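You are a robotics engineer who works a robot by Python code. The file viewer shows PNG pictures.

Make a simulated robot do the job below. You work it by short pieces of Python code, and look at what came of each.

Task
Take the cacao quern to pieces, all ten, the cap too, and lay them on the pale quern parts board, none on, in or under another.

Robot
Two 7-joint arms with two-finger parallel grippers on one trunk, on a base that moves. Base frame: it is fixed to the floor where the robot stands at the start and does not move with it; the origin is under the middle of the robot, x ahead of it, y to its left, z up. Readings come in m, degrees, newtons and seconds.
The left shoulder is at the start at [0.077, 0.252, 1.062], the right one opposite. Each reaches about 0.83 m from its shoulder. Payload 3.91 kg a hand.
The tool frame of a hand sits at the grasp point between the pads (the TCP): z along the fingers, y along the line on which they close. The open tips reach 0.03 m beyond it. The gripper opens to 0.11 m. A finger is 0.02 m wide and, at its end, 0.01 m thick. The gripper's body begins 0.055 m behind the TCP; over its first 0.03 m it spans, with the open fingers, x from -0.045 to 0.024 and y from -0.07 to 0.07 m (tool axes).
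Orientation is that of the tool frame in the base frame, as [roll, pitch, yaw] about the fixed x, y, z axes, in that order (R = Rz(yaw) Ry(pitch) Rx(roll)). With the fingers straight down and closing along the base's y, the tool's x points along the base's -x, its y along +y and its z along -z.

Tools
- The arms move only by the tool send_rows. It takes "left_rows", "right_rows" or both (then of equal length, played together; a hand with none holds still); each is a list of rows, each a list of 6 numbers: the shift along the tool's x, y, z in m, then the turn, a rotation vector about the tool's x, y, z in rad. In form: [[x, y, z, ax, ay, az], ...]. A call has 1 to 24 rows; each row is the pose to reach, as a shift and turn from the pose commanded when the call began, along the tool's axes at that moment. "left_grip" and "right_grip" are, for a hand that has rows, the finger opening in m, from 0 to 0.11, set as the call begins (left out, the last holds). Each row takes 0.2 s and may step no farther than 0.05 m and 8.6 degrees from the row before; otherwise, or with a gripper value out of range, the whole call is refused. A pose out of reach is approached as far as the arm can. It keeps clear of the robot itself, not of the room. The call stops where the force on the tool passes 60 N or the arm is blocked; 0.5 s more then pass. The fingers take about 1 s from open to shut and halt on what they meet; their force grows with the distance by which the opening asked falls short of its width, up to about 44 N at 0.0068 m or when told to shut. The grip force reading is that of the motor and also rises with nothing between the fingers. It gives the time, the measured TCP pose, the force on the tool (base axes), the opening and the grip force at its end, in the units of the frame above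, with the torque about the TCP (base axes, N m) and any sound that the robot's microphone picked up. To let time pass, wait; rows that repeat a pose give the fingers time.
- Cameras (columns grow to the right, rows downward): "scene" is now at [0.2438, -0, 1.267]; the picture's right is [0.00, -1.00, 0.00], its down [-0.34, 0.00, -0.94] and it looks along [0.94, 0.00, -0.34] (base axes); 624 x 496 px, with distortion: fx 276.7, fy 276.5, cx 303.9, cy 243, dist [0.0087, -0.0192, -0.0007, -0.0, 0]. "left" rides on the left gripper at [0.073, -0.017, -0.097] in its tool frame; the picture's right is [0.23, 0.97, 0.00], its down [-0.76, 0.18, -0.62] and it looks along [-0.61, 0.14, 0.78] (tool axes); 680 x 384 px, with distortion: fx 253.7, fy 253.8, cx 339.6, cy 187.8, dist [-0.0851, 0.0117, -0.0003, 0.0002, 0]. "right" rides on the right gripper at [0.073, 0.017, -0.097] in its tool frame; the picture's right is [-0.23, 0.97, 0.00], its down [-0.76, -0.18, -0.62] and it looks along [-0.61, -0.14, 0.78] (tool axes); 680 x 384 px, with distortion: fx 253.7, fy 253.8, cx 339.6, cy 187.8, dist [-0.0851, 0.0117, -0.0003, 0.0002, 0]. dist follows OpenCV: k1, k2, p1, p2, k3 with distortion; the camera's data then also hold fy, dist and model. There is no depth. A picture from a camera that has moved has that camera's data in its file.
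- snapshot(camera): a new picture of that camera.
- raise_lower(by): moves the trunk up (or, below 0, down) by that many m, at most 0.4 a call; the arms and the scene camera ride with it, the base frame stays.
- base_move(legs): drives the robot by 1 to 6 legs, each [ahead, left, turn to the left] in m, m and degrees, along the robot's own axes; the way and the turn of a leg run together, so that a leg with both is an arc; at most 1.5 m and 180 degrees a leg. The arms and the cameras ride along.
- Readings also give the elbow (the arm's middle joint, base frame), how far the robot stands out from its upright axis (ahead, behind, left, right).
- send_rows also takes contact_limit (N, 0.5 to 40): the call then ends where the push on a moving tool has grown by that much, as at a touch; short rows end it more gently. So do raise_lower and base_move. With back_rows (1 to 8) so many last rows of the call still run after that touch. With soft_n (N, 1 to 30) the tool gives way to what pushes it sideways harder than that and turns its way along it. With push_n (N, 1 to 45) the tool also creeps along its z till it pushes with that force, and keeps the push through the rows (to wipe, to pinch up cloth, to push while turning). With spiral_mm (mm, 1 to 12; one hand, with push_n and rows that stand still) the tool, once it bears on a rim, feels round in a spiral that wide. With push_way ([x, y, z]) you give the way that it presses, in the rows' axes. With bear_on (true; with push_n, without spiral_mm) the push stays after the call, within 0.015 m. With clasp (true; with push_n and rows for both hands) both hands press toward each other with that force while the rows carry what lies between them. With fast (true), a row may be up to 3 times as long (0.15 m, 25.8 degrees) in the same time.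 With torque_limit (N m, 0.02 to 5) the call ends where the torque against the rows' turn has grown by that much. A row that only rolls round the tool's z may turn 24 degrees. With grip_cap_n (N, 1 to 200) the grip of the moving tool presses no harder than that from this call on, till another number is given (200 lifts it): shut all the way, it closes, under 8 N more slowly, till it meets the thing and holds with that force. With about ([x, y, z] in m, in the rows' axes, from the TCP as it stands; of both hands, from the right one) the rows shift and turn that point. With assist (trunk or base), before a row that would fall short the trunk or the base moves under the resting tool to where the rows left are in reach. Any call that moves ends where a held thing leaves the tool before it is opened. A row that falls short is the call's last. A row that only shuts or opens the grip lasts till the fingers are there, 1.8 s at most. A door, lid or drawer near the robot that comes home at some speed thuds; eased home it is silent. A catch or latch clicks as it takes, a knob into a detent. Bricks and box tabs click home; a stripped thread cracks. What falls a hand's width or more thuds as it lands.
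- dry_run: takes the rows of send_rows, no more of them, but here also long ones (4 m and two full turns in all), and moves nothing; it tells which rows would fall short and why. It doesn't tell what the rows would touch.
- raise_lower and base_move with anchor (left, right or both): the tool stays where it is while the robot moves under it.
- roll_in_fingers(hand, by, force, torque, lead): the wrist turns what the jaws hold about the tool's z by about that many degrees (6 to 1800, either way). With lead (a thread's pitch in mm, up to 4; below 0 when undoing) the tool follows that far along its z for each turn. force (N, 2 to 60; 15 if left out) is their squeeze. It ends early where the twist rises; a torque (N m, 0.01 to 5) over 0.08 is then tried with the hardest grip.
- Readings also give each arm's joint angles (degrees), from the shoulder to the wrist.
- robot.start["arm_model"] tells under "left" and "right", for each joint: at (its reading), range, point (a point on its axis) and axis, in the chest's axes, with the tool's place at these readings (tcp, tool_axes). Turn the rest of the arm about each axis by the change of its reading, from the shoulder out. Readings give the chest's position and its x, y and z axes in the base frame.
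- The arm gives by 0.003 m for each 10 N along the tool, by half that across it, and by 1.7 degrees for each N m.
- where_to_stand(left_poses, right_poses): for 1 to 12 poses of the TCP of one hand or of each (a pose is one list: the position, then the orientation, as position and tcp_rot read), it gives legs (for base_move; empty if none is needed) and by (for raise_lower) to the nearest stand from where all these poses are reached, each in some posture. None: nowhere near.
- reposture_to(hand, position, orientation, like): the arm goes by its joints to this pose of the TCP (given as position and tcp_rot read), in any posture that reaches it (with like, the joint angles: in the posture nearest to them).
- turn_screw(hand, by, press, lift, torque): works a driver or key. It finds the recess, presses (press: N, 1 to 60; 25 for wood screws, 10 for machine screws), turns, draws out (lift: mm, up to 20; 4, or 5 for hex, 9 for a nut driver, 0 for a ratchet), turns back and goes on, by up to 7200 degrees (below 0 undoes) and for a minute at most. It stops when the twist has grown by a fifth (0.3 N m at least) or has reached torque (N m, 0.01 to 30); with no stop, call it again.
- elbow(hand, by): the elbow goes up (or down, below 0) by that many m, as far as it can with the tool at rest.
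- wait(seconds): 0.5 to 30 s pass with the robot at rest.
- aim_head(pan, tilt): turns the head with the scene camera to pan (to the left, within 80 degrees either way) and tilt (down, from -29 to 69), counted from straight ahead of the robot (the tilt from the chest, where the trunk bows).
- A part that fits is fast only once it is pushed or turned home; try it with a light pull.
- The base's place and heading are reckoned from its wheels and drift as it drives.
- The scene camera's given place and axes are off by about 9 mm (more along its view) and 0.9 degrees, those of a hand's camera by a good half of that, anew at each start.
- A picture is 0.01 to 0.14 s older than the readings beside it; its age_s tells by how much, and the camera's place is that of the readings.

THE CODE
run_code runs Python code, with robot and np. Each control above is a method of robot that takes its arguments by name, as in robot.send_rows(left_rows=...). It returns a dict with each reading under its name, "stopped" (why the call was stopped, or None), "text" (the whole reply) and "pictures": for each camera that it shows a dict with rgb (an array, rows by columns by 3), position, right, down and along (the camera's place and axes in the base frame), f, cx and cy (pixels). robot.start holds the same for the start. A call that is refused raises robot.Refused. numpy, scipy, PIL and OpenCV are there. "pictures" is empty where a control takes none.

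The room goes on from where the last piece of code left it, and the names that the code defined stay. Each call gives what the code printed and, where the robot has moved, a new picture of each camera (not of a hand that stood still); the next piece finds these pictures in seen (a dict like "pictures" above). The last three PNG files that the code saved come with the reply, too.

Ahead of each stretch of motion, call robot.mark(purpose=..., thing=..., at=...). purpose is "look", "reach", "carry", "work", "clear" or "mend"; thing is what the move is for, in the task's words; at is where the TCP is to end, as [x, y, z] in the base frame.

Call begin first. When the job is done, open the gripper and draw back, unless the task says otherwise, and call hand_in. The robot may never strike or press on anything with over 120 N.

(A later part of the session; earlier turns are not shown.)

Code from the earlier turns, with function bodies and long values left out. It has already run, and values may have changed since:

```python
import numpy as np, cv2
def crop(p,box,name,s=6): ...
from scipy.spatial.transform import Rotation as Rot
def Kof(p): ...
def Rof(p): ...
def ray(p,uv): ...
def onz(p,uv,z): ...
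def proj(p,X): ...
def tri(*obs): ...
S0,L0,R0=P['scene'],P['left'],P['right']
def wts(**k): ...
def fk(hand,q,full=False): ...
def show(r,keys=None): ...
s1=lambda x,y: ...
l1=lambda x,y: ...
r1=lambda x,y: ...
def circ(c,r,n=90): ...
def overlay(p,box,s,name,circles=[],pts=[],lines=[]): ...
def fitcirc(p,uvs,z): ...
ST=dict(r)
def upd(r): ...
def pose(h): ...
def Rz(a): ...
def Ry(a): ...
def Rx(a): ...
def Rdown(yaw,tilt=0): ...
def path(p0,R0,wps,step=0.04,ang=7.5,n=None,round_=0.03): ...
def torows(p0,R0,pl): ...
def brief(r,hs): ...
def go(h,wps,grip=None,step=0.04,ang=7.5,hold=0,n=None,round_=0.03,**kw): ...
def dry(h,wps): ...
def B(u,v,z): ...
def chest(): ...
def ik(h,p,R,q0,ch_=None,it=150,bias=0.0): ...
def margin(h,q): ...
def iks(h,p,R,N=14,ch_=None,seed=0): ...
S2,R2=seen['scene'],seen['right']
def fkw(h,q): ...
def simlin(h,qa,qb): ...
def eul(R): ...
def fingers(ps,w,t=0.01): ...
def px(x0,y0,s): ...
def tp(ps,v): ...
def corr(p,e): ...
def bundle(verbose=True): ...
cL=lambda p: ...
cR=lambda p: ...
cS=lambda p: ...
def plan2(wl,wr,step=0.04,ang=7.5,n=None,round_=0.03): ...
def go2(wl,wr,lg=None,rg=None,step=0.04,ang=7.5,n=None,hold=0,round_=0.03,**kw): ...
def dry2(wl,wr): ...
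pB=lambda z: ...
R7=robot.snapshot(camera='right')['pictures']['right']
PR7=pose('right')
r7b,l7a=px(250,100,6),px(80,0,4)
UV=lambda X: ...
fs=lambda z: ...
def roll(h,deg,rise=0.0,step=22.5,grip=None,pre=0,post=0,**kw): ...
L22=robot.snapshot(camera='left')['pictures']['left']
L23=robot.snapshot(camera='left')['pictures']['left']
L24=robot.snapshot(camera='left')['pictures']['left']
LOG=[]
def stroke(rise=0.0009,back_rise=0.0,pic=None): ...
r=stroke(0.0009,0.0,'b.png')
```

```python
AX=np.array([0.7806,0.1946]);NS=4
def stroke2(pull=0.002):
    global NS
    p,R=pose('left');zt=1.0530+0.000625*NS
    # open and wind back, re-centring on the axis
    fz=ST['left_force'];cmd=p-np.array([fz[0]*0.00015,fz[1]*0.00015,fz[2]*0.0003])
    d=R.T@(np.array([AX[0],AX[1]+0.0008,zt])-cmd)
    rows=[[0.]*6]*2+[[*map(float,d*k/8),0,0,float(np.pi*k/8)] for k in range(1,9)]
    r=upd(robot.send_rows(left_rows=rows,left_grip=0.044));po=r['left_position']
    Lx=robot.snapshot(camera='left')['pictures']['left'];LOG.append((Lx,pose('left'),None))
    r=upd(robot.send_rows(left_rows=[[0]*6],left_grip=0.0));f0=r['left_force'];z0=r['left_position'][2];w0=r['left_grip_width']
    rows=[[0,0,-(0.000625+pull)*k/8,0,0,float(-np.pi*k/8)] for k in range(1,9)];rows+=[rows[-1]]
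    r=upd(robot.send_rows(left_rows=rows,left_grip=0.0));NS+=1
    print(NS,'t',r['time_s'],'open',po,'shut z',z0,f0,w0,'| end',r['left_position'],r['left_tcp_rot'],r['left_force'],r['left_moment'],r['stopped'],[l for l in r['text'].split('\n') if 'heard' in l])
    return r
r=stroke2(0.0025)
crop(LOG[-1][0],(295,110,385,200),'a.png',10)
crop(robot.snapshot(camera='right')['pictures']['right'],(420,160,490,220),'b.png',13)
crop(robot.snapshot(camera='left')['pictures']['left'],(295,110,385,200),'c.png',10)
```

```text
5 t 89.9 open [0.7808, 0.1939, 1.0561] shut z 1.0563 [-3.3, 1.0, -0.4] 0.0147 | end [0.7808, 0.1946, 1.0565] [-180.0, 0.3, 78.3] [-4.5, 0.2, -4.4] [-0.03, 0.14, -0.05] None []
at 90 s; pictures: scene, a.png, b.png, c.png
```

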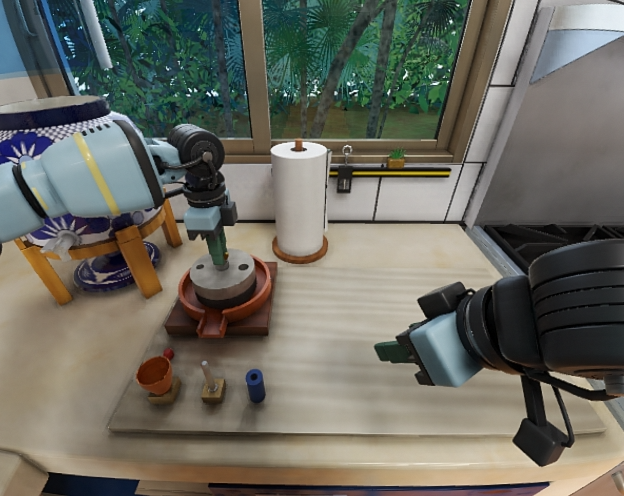

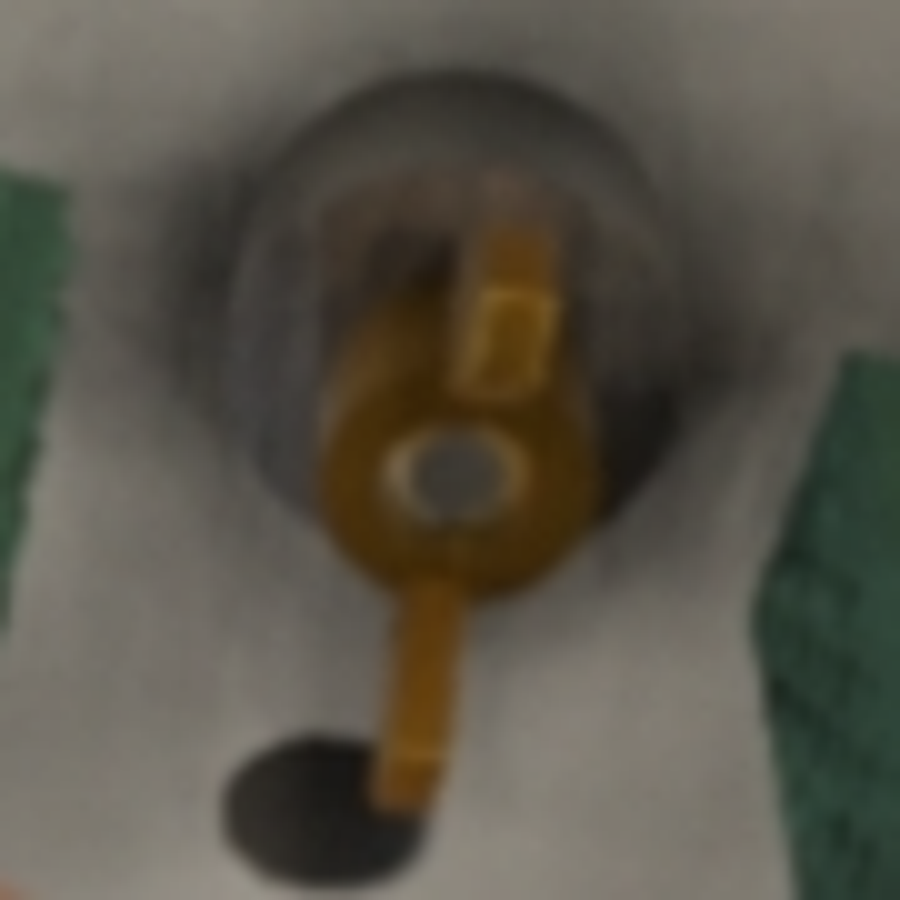

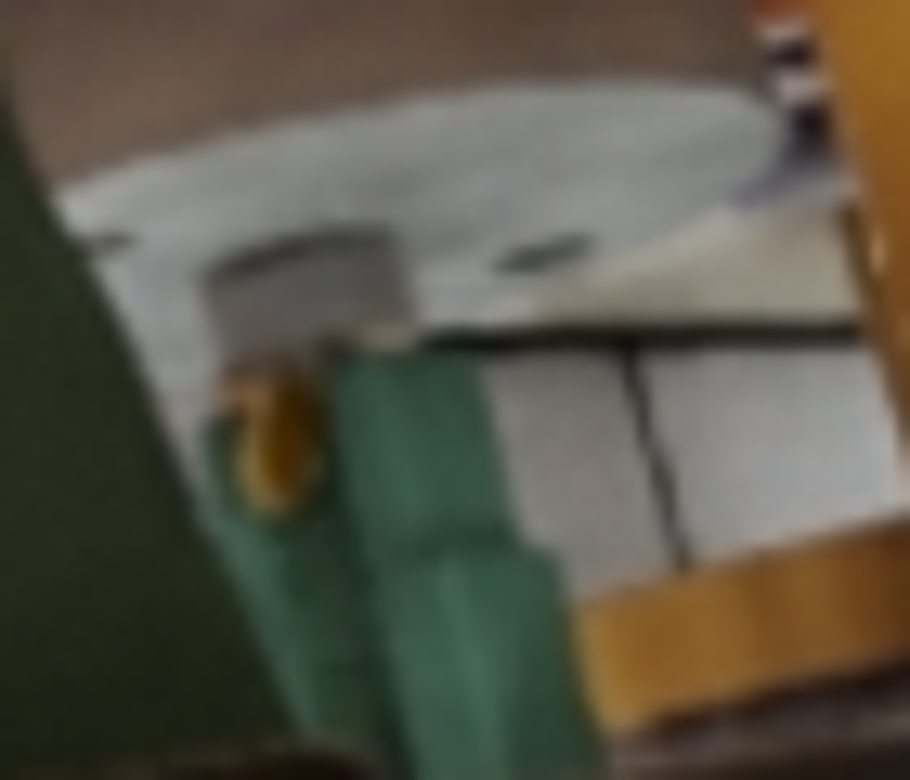

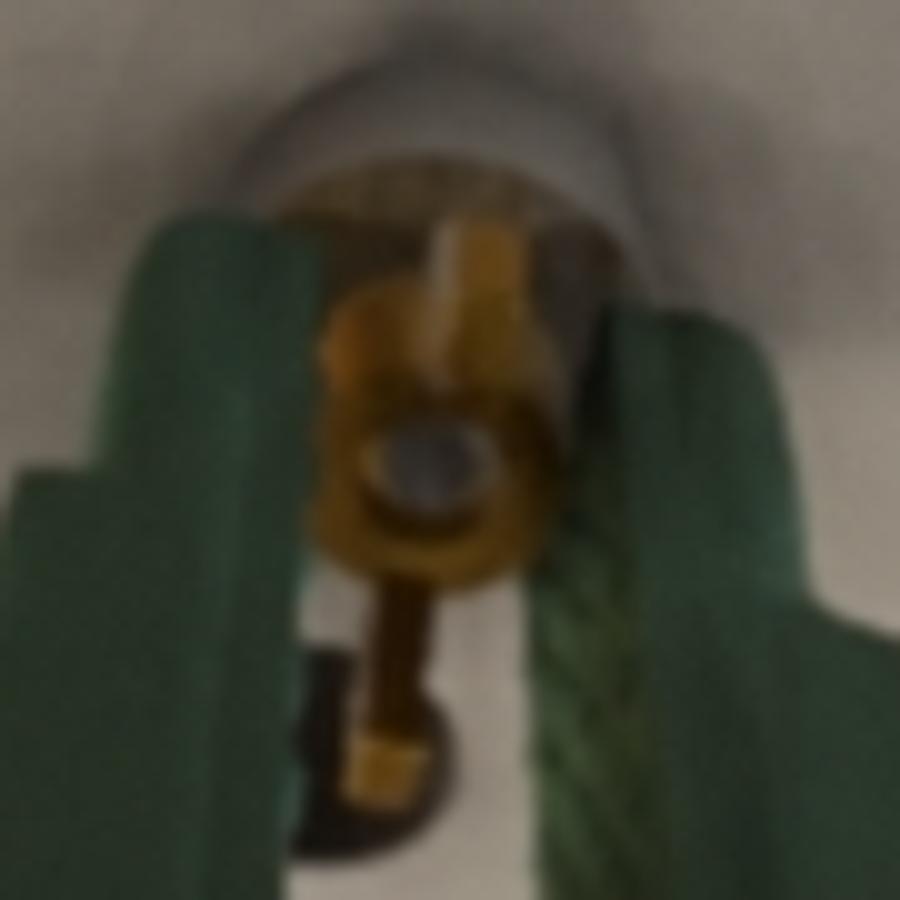

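```python
AX=np.array([0.7802,0.1946])
for i in range(6):
    r=stroke2(0.0028)
    if r['stopped'] or r['left_force'][2]>-2.0: break
crop(LOG[-1][0],(295,110,385,200),'a.png',10)
crop(robot.snapshot(camera='right')['pictures']['right'],(420,160,490,220),'b.png',13)
crop(robot.snapshot(camera='left')['pictures']['left'],(295,110,385,200),'c.png',10)
```

```text
6 t 96.0 open [0.7804, 0.1944, 1.0582] shut z 1.0585 [-2.0, -0.1, 0.3] 0.0147 | end [0.78, 0.1941, 1.0589] [-179.9, 0.1, 78.5] [-2.7, -2.2, -5.7] [-0.02, -0.02, -0.04] None []
7 t 101.9 open [0.7808, 0.1961, 1.0567] shut z 1.0567 [0.3, -0.2, 0.1] 0.0147 | end [0.7799, 0.194, 1.0596] [179.5, 0.6, 78.4] [-0.4, -4.2, 0.8] [-0.12, -0.01, -0.02] None []
at 102 s; pictures: scene, left, a.png, b.png, c.png
```

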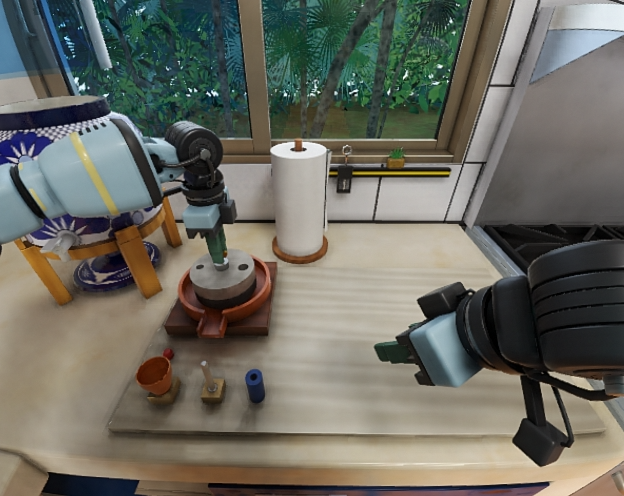

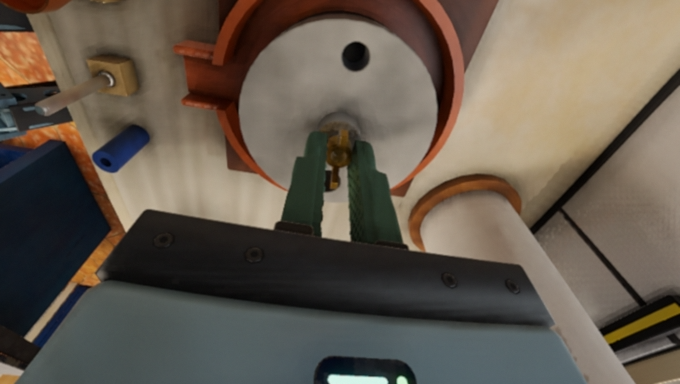

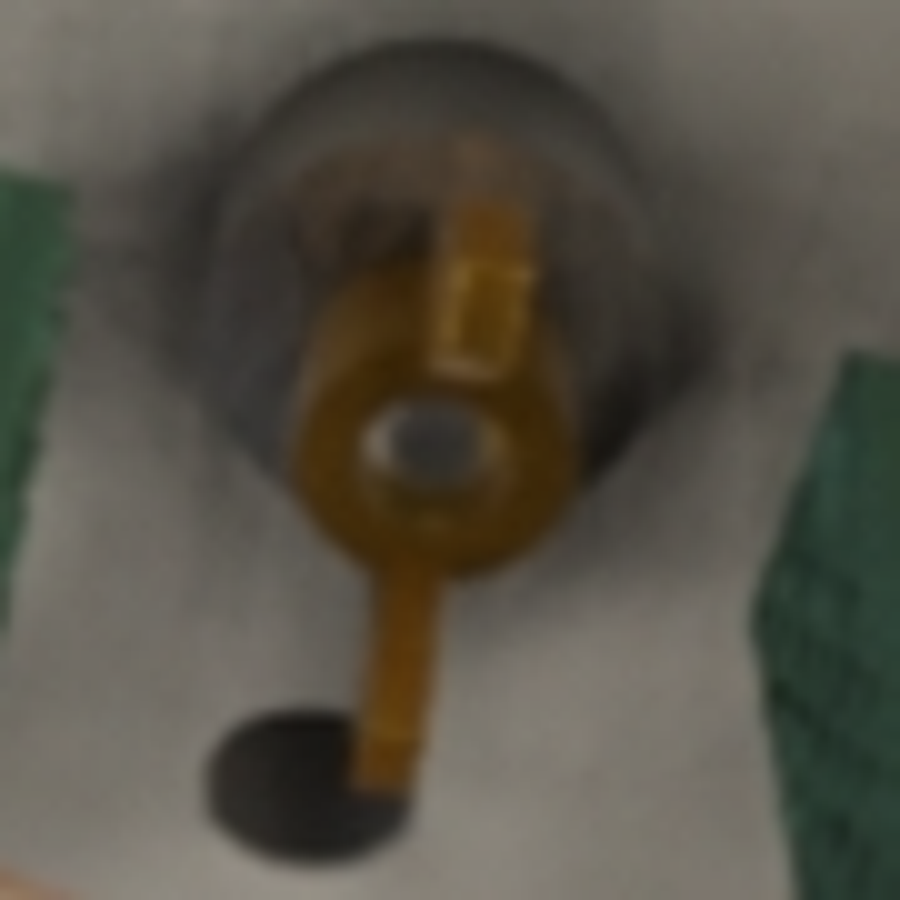

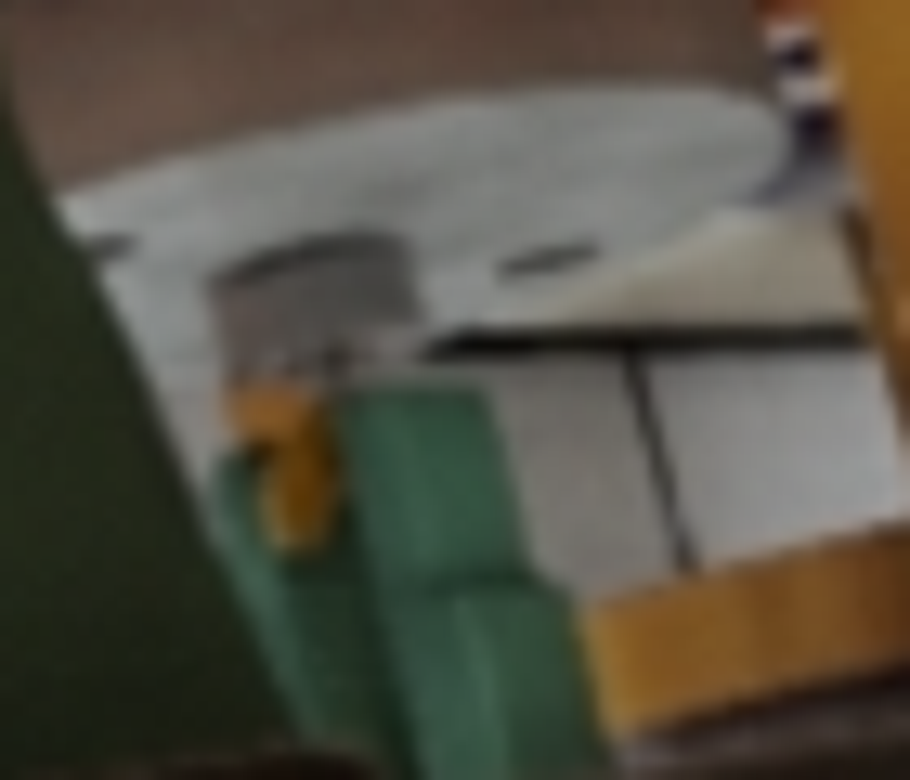

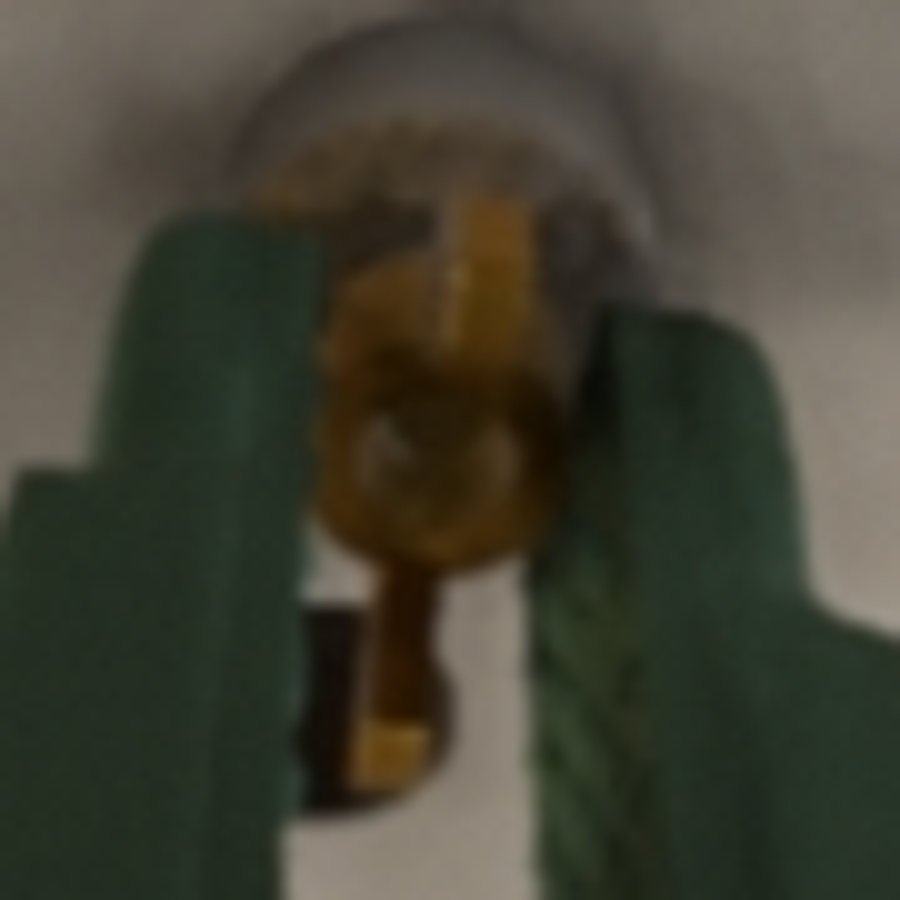

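```python
pn=B(0.285,0.05,0.944)
robot.mark(purpose="carry",thing="wing nut",at=[float(v) for v in pn])
p,R=pose('left')
r=go('left',[(p+[0,-0.0007,0.002],R),(p+[0,-0.0007,0.016],R)],step=0.003,contact_limit=8)
crop(robot.snapshot(camera='right')['pictures']['right'],(420,160,490,230),'b.png',12)
crop(robot.snapshot(camera='left')['pictures']['left'],(295,90,385,200),'c.png',9)
```

```text
t 103.4 stopped: None
  left [0.7794, 0.1944, 1.0761] [179.7, 0.3, 78.3] F [0.3, 0.7, -1.0] M [0.05, 0.02, 0.01] w 0.0147 gf 43.9 q [119.7, 39.0, -91.2, 78.5, -84.1, 95.1, 138.6]
  > left joints allow a turn about the tool's z of: [310.0, -30.0]
at 103 s; pictures: scene, left, b.png, c.png
```

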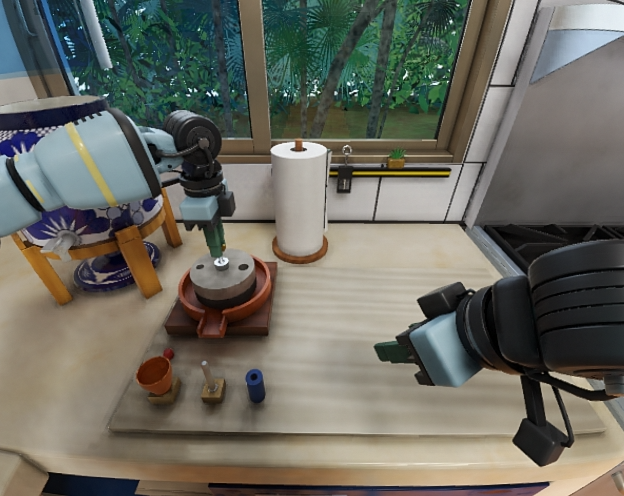

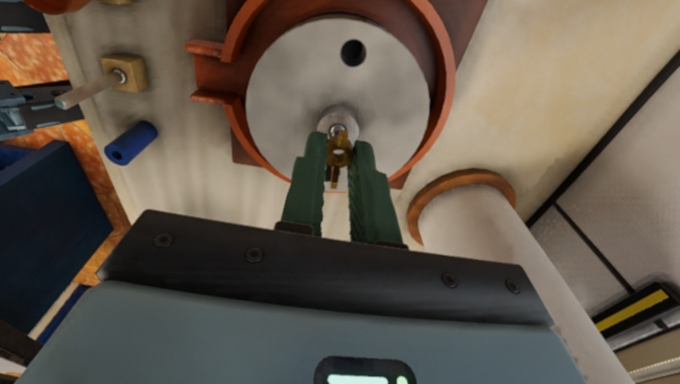

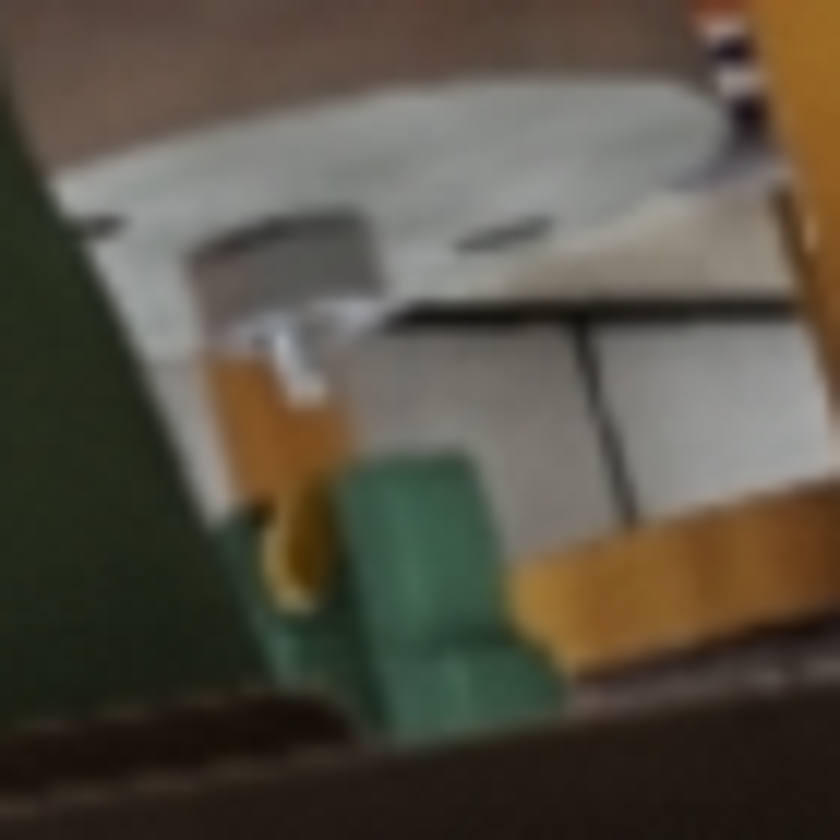

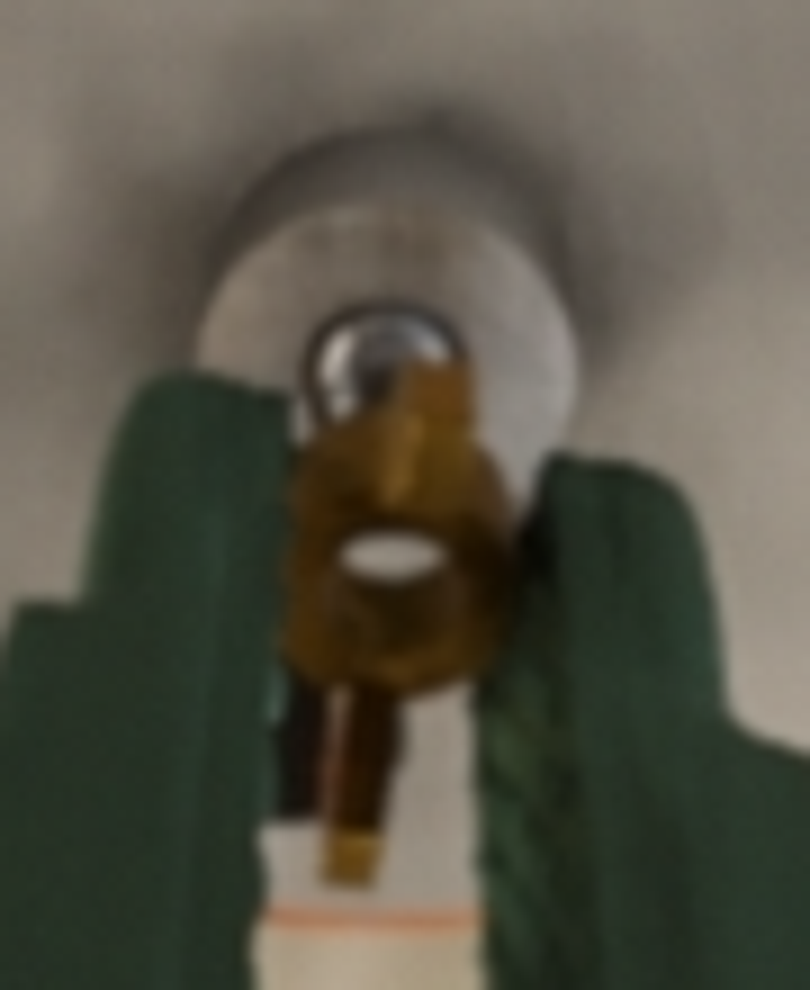

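```python
pn=B(0.285,0.048,0.944);RN=Rdown(170)
wl=[([0.72,0.165,1.085],Rdown(235)),([pn[0]+0.01,pn[1]+0.002,1.04],Rdown(180)),([pn[0],pn[1],0.956],RN)]
a=torows(*pose('left'),path(*pose('left'),wl));print(len(a),robot.dry_run(left_rows=a)['text'])
r=go('left',wl)
r=go('left',[([pn[0],pn[1],0.939],RN)],step=0.002,contact_limit=3)
crop(robot.snapshot(camera='right')['pictures']['right'],(340,0,560,130),'b.png',5)
```

```text
13 every row is in reach
t 106.5 stopped: None
  left [0.5415, 0.0744, 0.9549] [-179.9, 0.1, -9.6] F [0.0, 0.7, -0.3] M [0.0, 0.0, -0.04] w 0.0147 gf 43.5 q [109.5, 26.3, -95.8, 115.0, -94.0, 84.9, 100.0]
  > left joints allow a turn about the tool's z of: [270.0, -70.0]
t 109.0 stopped: stopped in row 9 (left hand): the force on the tool changed by as much as was asked; the commanded pose now lies on the row's line, as far along as the tool got
  left [0.5391, 0.0743, 0.9432] [-179.8, 0.1, -10.1] F [-0.2, 0.1, -0.5] M [0.04, -0.03, 0.0] w 0.0147 gf 43.7 q [108.3, 26.0, -96.6, 114.7, -95.5, 84.1, 99.6]
  > left joints allow a turn about the tool's z of: [270.0, -70.0]
  > stopped in row 9 (left hand): the force on the tool changed by as much as was asked; the commanded pose now lies on the row's line, as far along as the tool got
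at 109 s; pictures: scene, left, b.png
```

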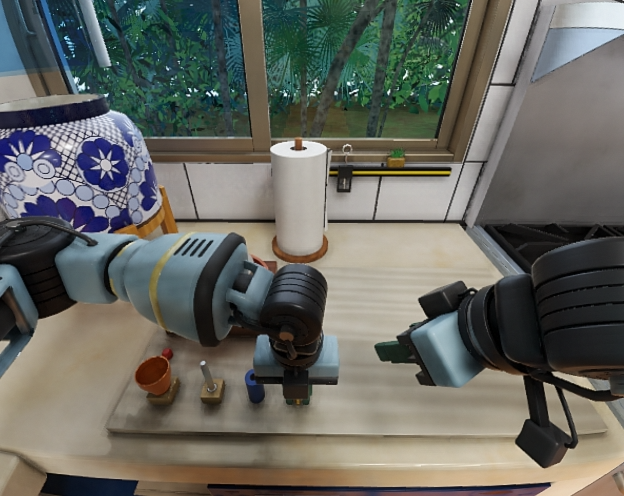

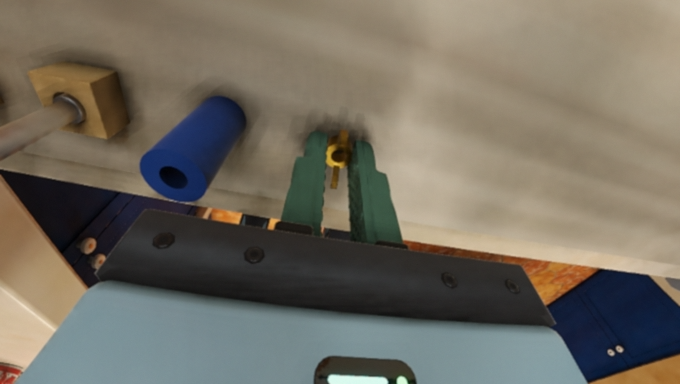

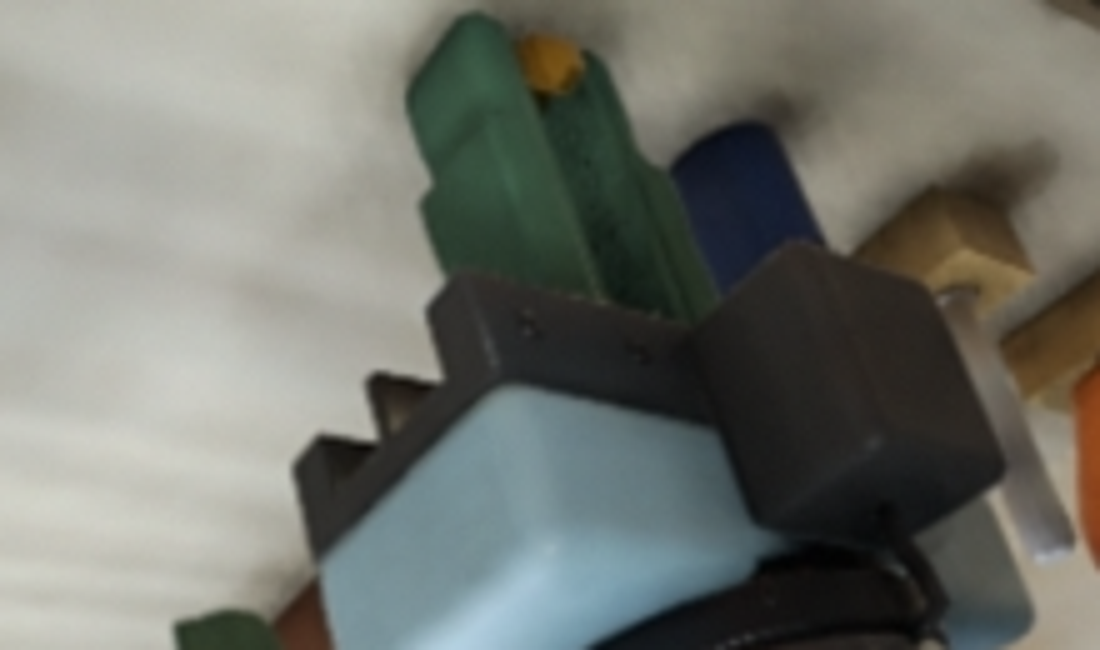

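```python
p,R=pose('left')
robot.mark(purpose="clear",thing="wing nut",at=[float(v) for v in p+[0,0,0.05]])
r=upd(robot.send_rows(left_rows=[[0]*6],left_grip=0.044));brief(r,['left'])
cq=np.array([0.7803,0.1946]);RW=Rdown(80)
robot.mark(purpose="reach",thing="washer",at=[0.7803,0.1946,1.041])
r=go('left',[(p+[0,0,0.05],R),([0.66,0.13,1.085],Rdown(125)),([*cq,1.085],RW),([*cq,1.056],RW)],step=0.035)
r=go('left',[([*cq,1.0408],RW)],step=0.006)
Lx=robot.snapshot(camera='left')['pictures']['left'];overlay(cL(Lx),(270,80,410,220),6,'a.png',[((*cq,1.0205),0.0135)],[],fingers(pose('left'),0.044))
```

```text
t 109.5 stopped: None
  left [0.5391, 0.0743, 0.9431] [-179.8, 0.1, -10.1] F [0.3, -0.2, 0.6] M [0.0, 0.01, 0.0] w 0.0438 gf 0.0 q [108.3, 26.0, -96.6, 114.7, -95.5, 84.1, 99.6]
  > left joints allow a turn about the tool's z of: [270.0, -70.0]
t 113.0 stopped: None
  left [0.7811, 0.1934, 1.0558] [179.8, -0.2, -100.2] F [-0.1, -0.3, -0.5] M [0.0, 0.04, -0.02] w 0.0438 gf 0.0 q [114.9, 39.1, -86.0, 78.9, -88.2, 96.6, -39.6]
  > left joints allow a turn about the tool's z of: [130.0, -210.0]
t 114.0 stopped: None
  left [0.7806, 0.1951, 1.0405] [-179.9, -0.3, -100.1] F [1.0, -0.3, 0.0] M [-0.03, 0.0, 0.02] w 0.0438 gf 0.1 q [113.5, 39.5, -86.4, 79.7, -88.9, 95.2, -39.2]
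  > left joints allow a turn about the tool's z of: [130.0, -210.0]
at 114 s; pictures: scene, left, a.png
```

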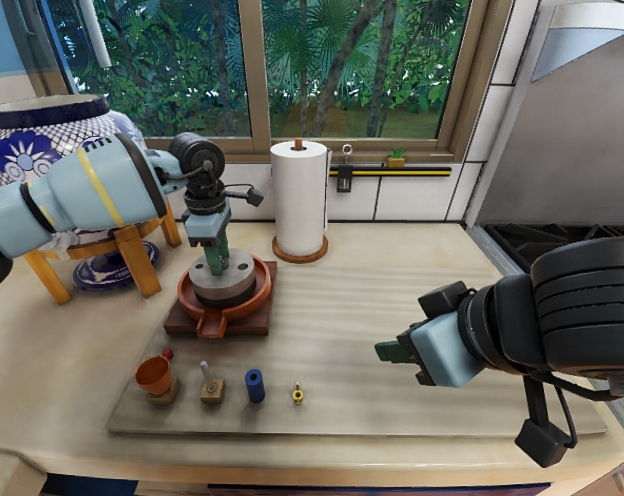

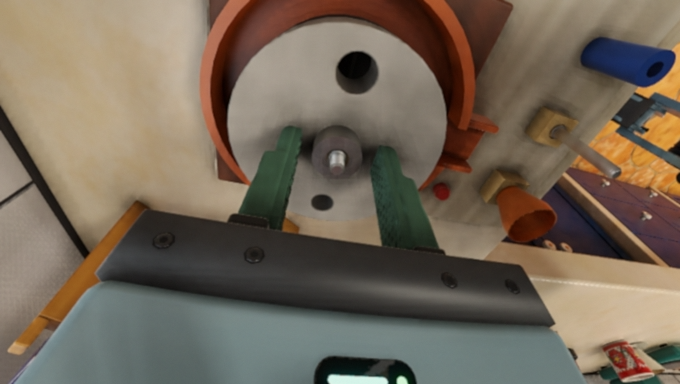

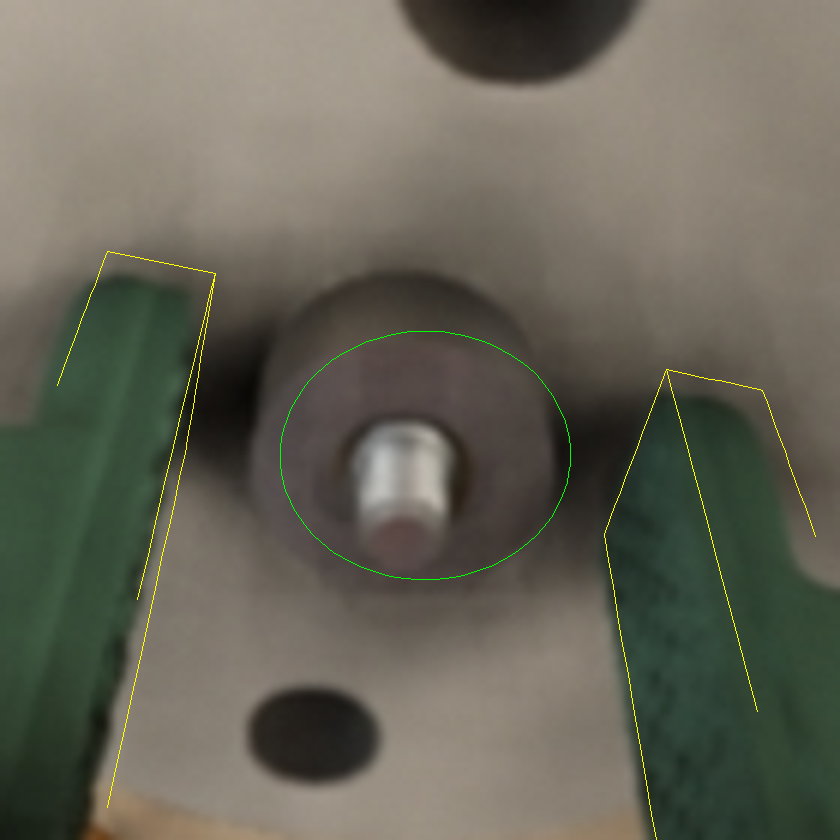

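```python
r=upd(robot.send_rows(left_rows=[[0]*6],left_grip=0.0,grip_cap_n=20));brief(r,['left'])
pw=B(0.268,0.112,0.945);RW2=Rdown(25)
robot.mark(purpose="carry",thing="washer",at=[float(v) for v in pw])
p,R=pose('left')
r=go('left',[(p+[0,0,0.03],R)],step=0.004,contact_limit=7)
LW=robot.snapshot(camera='left')['pictures']['left'];PLW=pose('left');crop(LW,(270,60,410,200),'a.png',6)
crop(robot.snapshot(camera='right')['pictures']['right'],(420,160,490,230),'b.png',12)
```

```text
t 115.2 stopped: None
  left [0.7807, 0.1949, 1.0406] [-179.6, 0.1, -99.7] F [0.0, -0.4, -0.7] M [-0.03, 0.02, 0.02] w 0.0274 gf 16.7 q [113.6, 39.5, -86.5, 80.0, -89.4, 95.2, -38.6]
  > left joints allow a turn about the tool's z of: [130.0, -210.0]
t 117.3 stopped: None
  left [0.7809, 0.1946, 1.0716] [-179.6, 0.1, -99.7] F [0.4, 0.7, -0.2] M [0.0, -0.02, 0.01] w 0.0271 gf 21.2 q [116.1, 38.9, -85.4, 78.8, -88.1, 98.3, -39.0]
  > left joints allow a turn about the tool's z of: [130.0, -210.0]
at 117 s; pictures: scene, left, a.png, b.png
```

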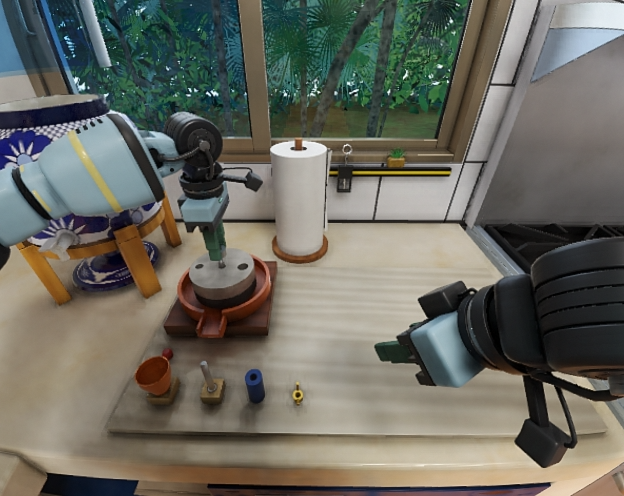

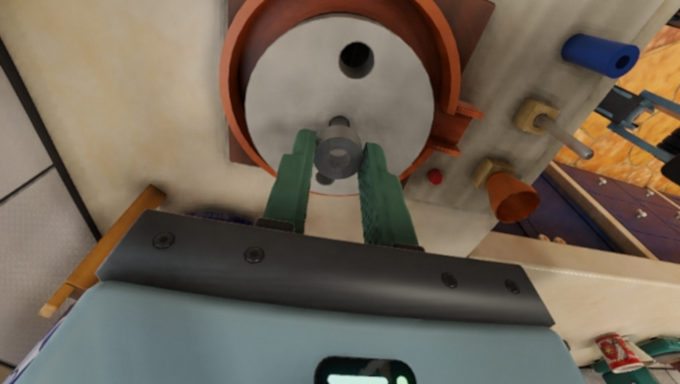

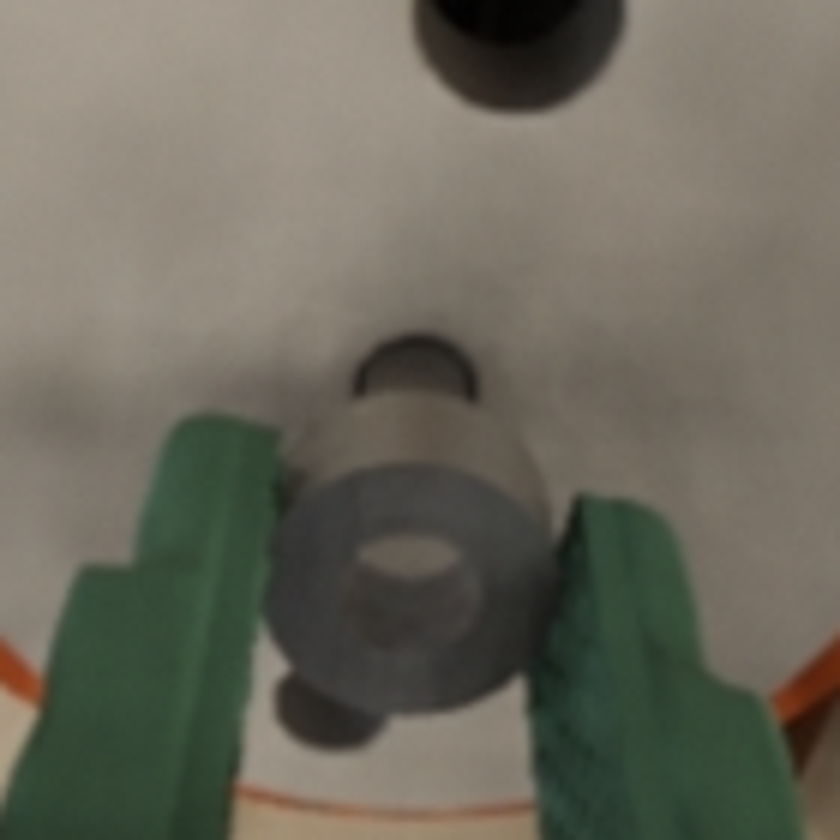

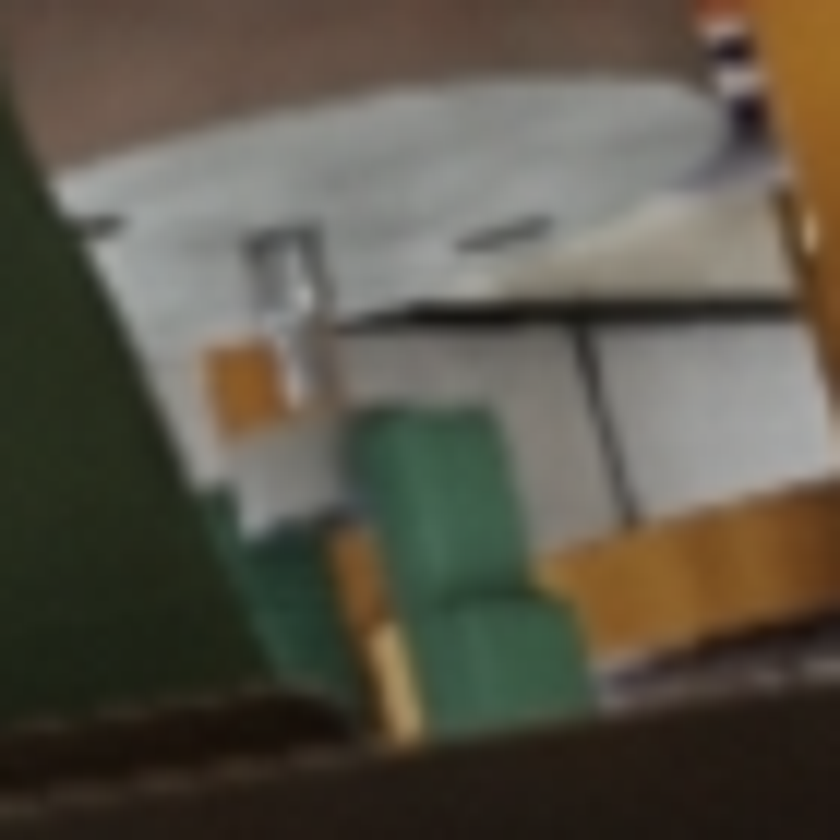

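```python
p,R=pose('left')
r=go('left',[([0.765,0.185,1.083],Rdown(74)),([pw[0]+0.025,pw[1]+0.012,1.05],Rdown(35)),([pw[0],pw[1],0.956],RW2)],step=0.035)
r=go('left',[([pw[0],pw[1],0.939],RW2)],step=0.002,contact_limit=3)
S25=robot.snapshot(camera='scene')['pictures']['scene']
```

```text
t 119.5 stopped: None
  left [0.6057, 0.079, 0.9563] [180.0, -0.1, -155.1] F [-0.4, -0.5, 0.1] M [0.01, -0.03, 0.0] w 0.0271 gf 21.6 q [106.5, 29.1, -91.3, 105.3, -94.9, 87.5, -58.2]
  > left joints allow a turn about the tool's z of: [110.0, -230.0]
t 121.4 stopped: stopped in row 7 (left hand): the force on the tool changed by as much as was asked; the commanded pose now lies on the row's line, as far along as the tool got
  left [0.6051, 0.0785, 0.9468] [-180.0, -0.2, -154.9] F [0.0, 1.5, 0.4] M [0.0, 0.04, 0.0] w 0.0271 gf 21.2 q [105.5, 29.0, -91.8, 105.1, -96.0, 86.7, -58.2]
  > left joints allow a turn about the tool's z of: [110.0, -230.0]
  > stopped in row 7 (left hand): the force on the tool changed by as much as was asked; the commanded pose now lies on the row's line, as far along as the tool got
at 121 s; pictures: scene, left
```

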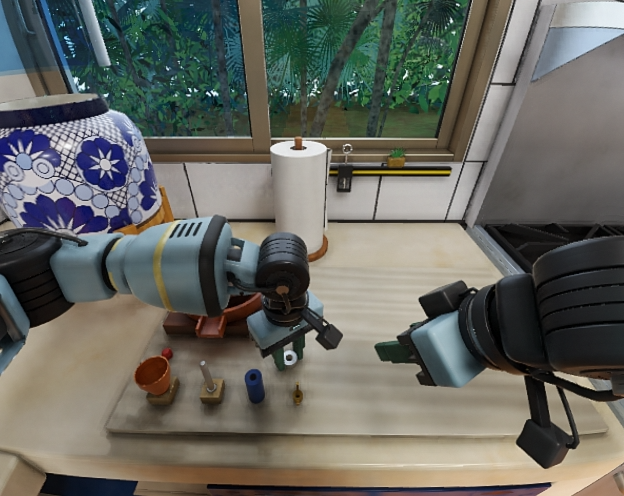

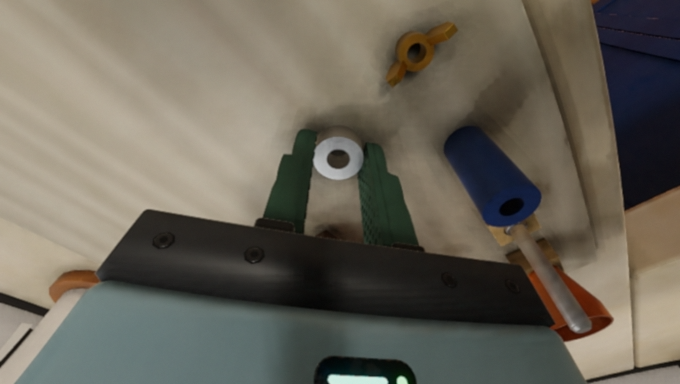

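```python
def ontool(p,ps,uv,x=0.01):
    o,d=ray(p,uv);o=ps[1].T@(o-ps[0]);d=ps[1].T@d;return o+d*(x-o[0])/d[0]
print('right finger, from R7 (half gap 0.025)')
for q in [(750,145),(850,140),(890,190),(913,285),(975,288),(1020,410),(1060,490),(1150,700)]: print(ontool(cR(R7),PR7,r7b(*q)))
PR0=(np.array(robot.start['right_position']),Rot.from_euler('xyz',robot.start['right_tcp_rot'],degrees=True).as_matrix())
crop(S0,(180,50,280,290),'a.png',4);crop(S2,(420,100,520,280),'b.png',5)
G=0.042;TB=0.010
def claspposes(c,zt,yaw,tilt,stand=0.0,R=0.0645,dz=0.018):
    """c: stone centre, zt: height of the lowest fingertip corner"""
    Rt=Rdown(yaw,tilt);y=Rt[:,1];t=np.radians(tilt)
    zc=zt+(0.03-dz)*np.cos(t)+0.01*np.sin(t)
    base=np.array([c[0],c[1],zc])-dz*Rt[:,2];o=R+TB+G/2+stand
    return (base+o*y,Rt),(base-o*y,Rt)
for yaw,tilt in [(0,20),(0,28),(-5,22),(-5,30)]:
    a=claspposes(cq,0.984,yaw,tilt,0.006);b=claspposes(cq,0.954,yaw,tilt);c2=claspposes(cq,1.055,yaw,tilt);pre=claspposes(cq,1.04,yaw,tilt,0.01)
    d1=claspposes(B(0.56,0.265,0),0.99,-25,tilt);d2=claspposes(B(0.56,0.265,0),0.92,-25,tilt);d3=claspposes(B(0.5,0.095,0),0.92,-25,tilt)
    print(yaw,tilt,a[0][0],a[1][0]);seq=[pre,a,b,c2,d1,d2,d3]
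    dry2([s[0] for s in seq],[s[1] for s in seq])
    print('  right q',ik('right',*a[1],ST['right_joint angles'],bias=0.3,it=60)[0].round(0),' left q at drop',ik('left',*d2[0],ST['left_joint angles'],bias=0.3,it=60)[0].round(0))
```

```text
right finger, from R7 (half gap 0.025)
[0.01   0.0253 0.0288]
[0.01   0.0336 0.0258]
[0.01   0.0351 0.0157]
[0.01   0.0341 0.0009]
[ 0.01    0.0381 -0.0011]
[ 0.01    0.0375 -0.0162]
[ 0.01    0.0378 -0.0246]
[ 0.01    0.0378 -0.0419]
0 20 [0.7741 0.2961 1.0156] [0.7741 0.0931 1.0156]
right hand would fall short: row 1, 2, 3, 4 (row 1: the arm would meet the robot's body; short by 0.023 m and 2.0 degrees; another posture of the arm reaches the last pose; with assist the robot looks for a place from which the rows are in reach)
  right q [ 113.  -23.  -92.   28.  -98.   73. -146.]  left q at drop [ 107.  -15.  -95.   32. -103.   70. -135.]
0 28 [0.7718 0.2961 1.0152] [0.7718 0.0931 1.0152]
right hand would fall short: row 1, 3, 4 (row 1: the arm would meet the robot's body; short by 0.005 m and 0.0 degrees; another posture of the arm reaches the last pose; with assist the robot looks for a place from which the rows are in reach)
  right q [ 113.  -17.  -95.   47. -105.   67. -132.]  left q at drop [ 108.   -8.  -99.   48. -111.   65. -121.]
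-5 22 [0.7824 0.2963 1.0156] [0.7647 0.0941 1.0156]
right hand would fall short: row 1, 2, 3, 4 (row 1: the arm would meet the robot's body; short by 0.015 m and 1.0 degrees; another posture of the arm reaches the last pose; with assist the robot looks for a place from which the rows are in reach)
  right q [ 113.  -21.  -94.   39. -101.   73. -133.]  left q at drop [ 107.  -13.  -96.   37. -105.   68. -131.]
-5 30 [0.7802 0.2965 1.015 ] [0.7625 0.0943 1.015 ]
right hand would fall short: row 4 (row 4: the arm would meet the robot's body; short by 0.048 m and 0.0 degrees; another posture of the arm reaches the last pose; with assist the robot looks for a place from which the rows are in reach)
  right q [ 114.  -16.  -96.   53. -109.   68. -122.]  left q at drop [ 108.   -7. -100.   51. -113.   64. -118.]
at 121 s; pictures: scene, a.png, b.png
```

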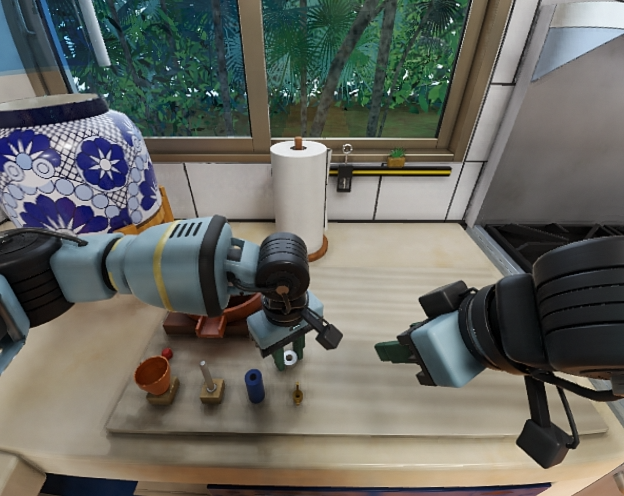

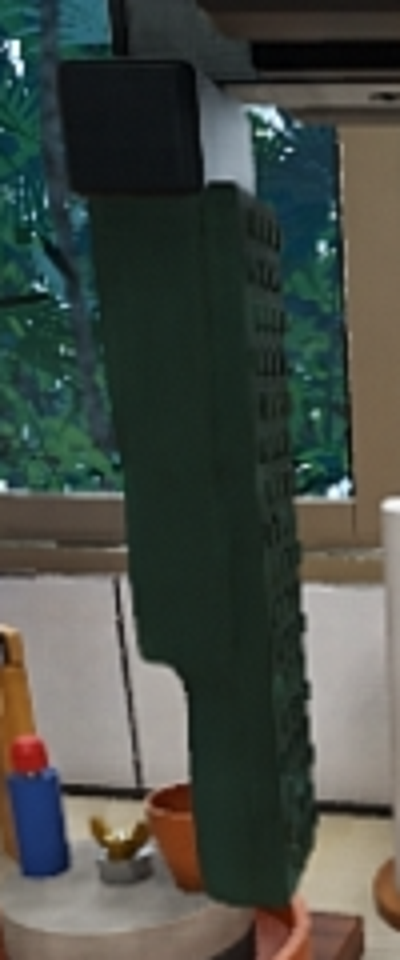

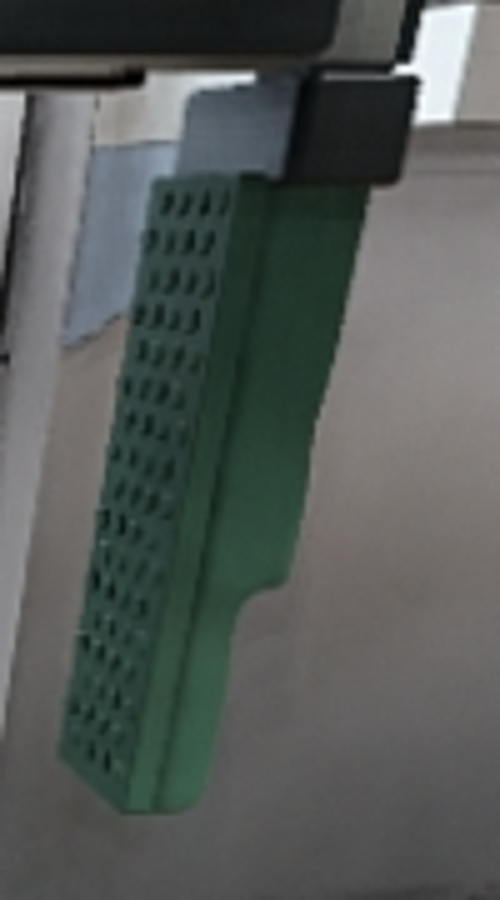

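```python
p,R=pose('left')
robot.mark(purpose="clear",thing="washer",at=[float(v) for v in p+[0,0,0.06]])
r=upd(robot.send_rows(left_rows=[[0]*6],left_grip=G,grip_cap_n=200));brief(r,['left'])
bx=np.array([*ST['robot x, y, heading'][:2],0.]);TURN=13.0
def unturn(ps,a): return (bx+Rz(-a)@(ps[0]-bx),Rz(-a)@ps[1])
YAW,TILT=-2,22
pre=claspposes(cq,1.055,YAW,TILT,0.008);pl,pr=[unturn(x,TURN) for x in pre];print(pl[0],pr[0])
wl=[(p+[0,0,0.06],R),([0.66,0.12,1.08],Rdown(5,12)),pl];wr=[([0.58,-0.09,1.10],Rdown(5,28)),pr]
a,b=plan2(wl,wr);t=robot.dry_run(left_rows=a,right_rows=b)['text'];print(len(a),t)
if 'every row' in t:
    robot.mark(purpose="reach",thing="runner stone",at=[float(v) for v in claspposes(cq,0.982,YAW,TILT)[0][0]])
    r=go2(wl,wr,rg=G)
    r=upd(robot.base_move(legs=[[0,0,TURN]]));brief(r,['left','right']);print(r['robot x, y, heading'])
```

```text
t 121.9 stopped: None
  left [0.6051, 0.0785, 0.9468] [-180.0, -0.2, -154.9] F [-0.7, 0.5, -0.6] M [0.03, 0.01, 0.0] w 0.042 gf 0.1 q [105.5, 29.0, -91.8, 105.1, -96.0, 86.7, -58.2]
  > left joints allow a turn about the tool's z of: [110.0, -230.0]
[0.7942 0.153  1.0866] [ 0.7407 -0.0469  1.0866]
9 every row is in reach
t 124.8 stopped: None
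  left [0.7948, 0.1557, 1.087] [-179.9, 22.2, 164.8] F [0.4, 0.4, -0.6] M [0.01, -0.01, 0.0] w 0.042 gf 0.2 q [118.4, 40.5, -87.5, 91.2, -102.8, 84.5, -123.7]
  right [0.7409, -0.0463, 1.0853] [-179.9, 22.0, 164.9] F [-0.9, -0.2, -0.6] M [0.01, -0.01, 0.0] w 0.0441 gf 0.0 q [114.4, 1.8, -80.8, 63.0, -109.6, 87.1, -125.4]
  > left joints allow a turn about the tool's z of: [50.0, -300.0]
  > right joints allow a turn about the tool's z of: [320.0, -40.0]
t 126.8 stopped: None
  left [0.7777, 0.3022, 1.086] [-179.9, 22.1, 177.9] F [0.6, 0.0, 0.3] M [0.01, 0.02, 0.0] w 0.042 gf 0.1 q [118.4, 40.5, -87.5, 91.2, -102.8, 84.5, -123.7]
  right [0.769, 0.0907, 1.0854] [-179.8, 22.1, 178.0] F [-1.0, -0.3, 0.5] M [0.04, 0.02, -0.02] w 0.0434 gf 0.1 q [114.4, 1.9, -80.8, 63.0, -109.6, 87.2, -125.4]
[0.1467, 0.1482, -7.6]
at 127 s; pictures: scene, right, left
```

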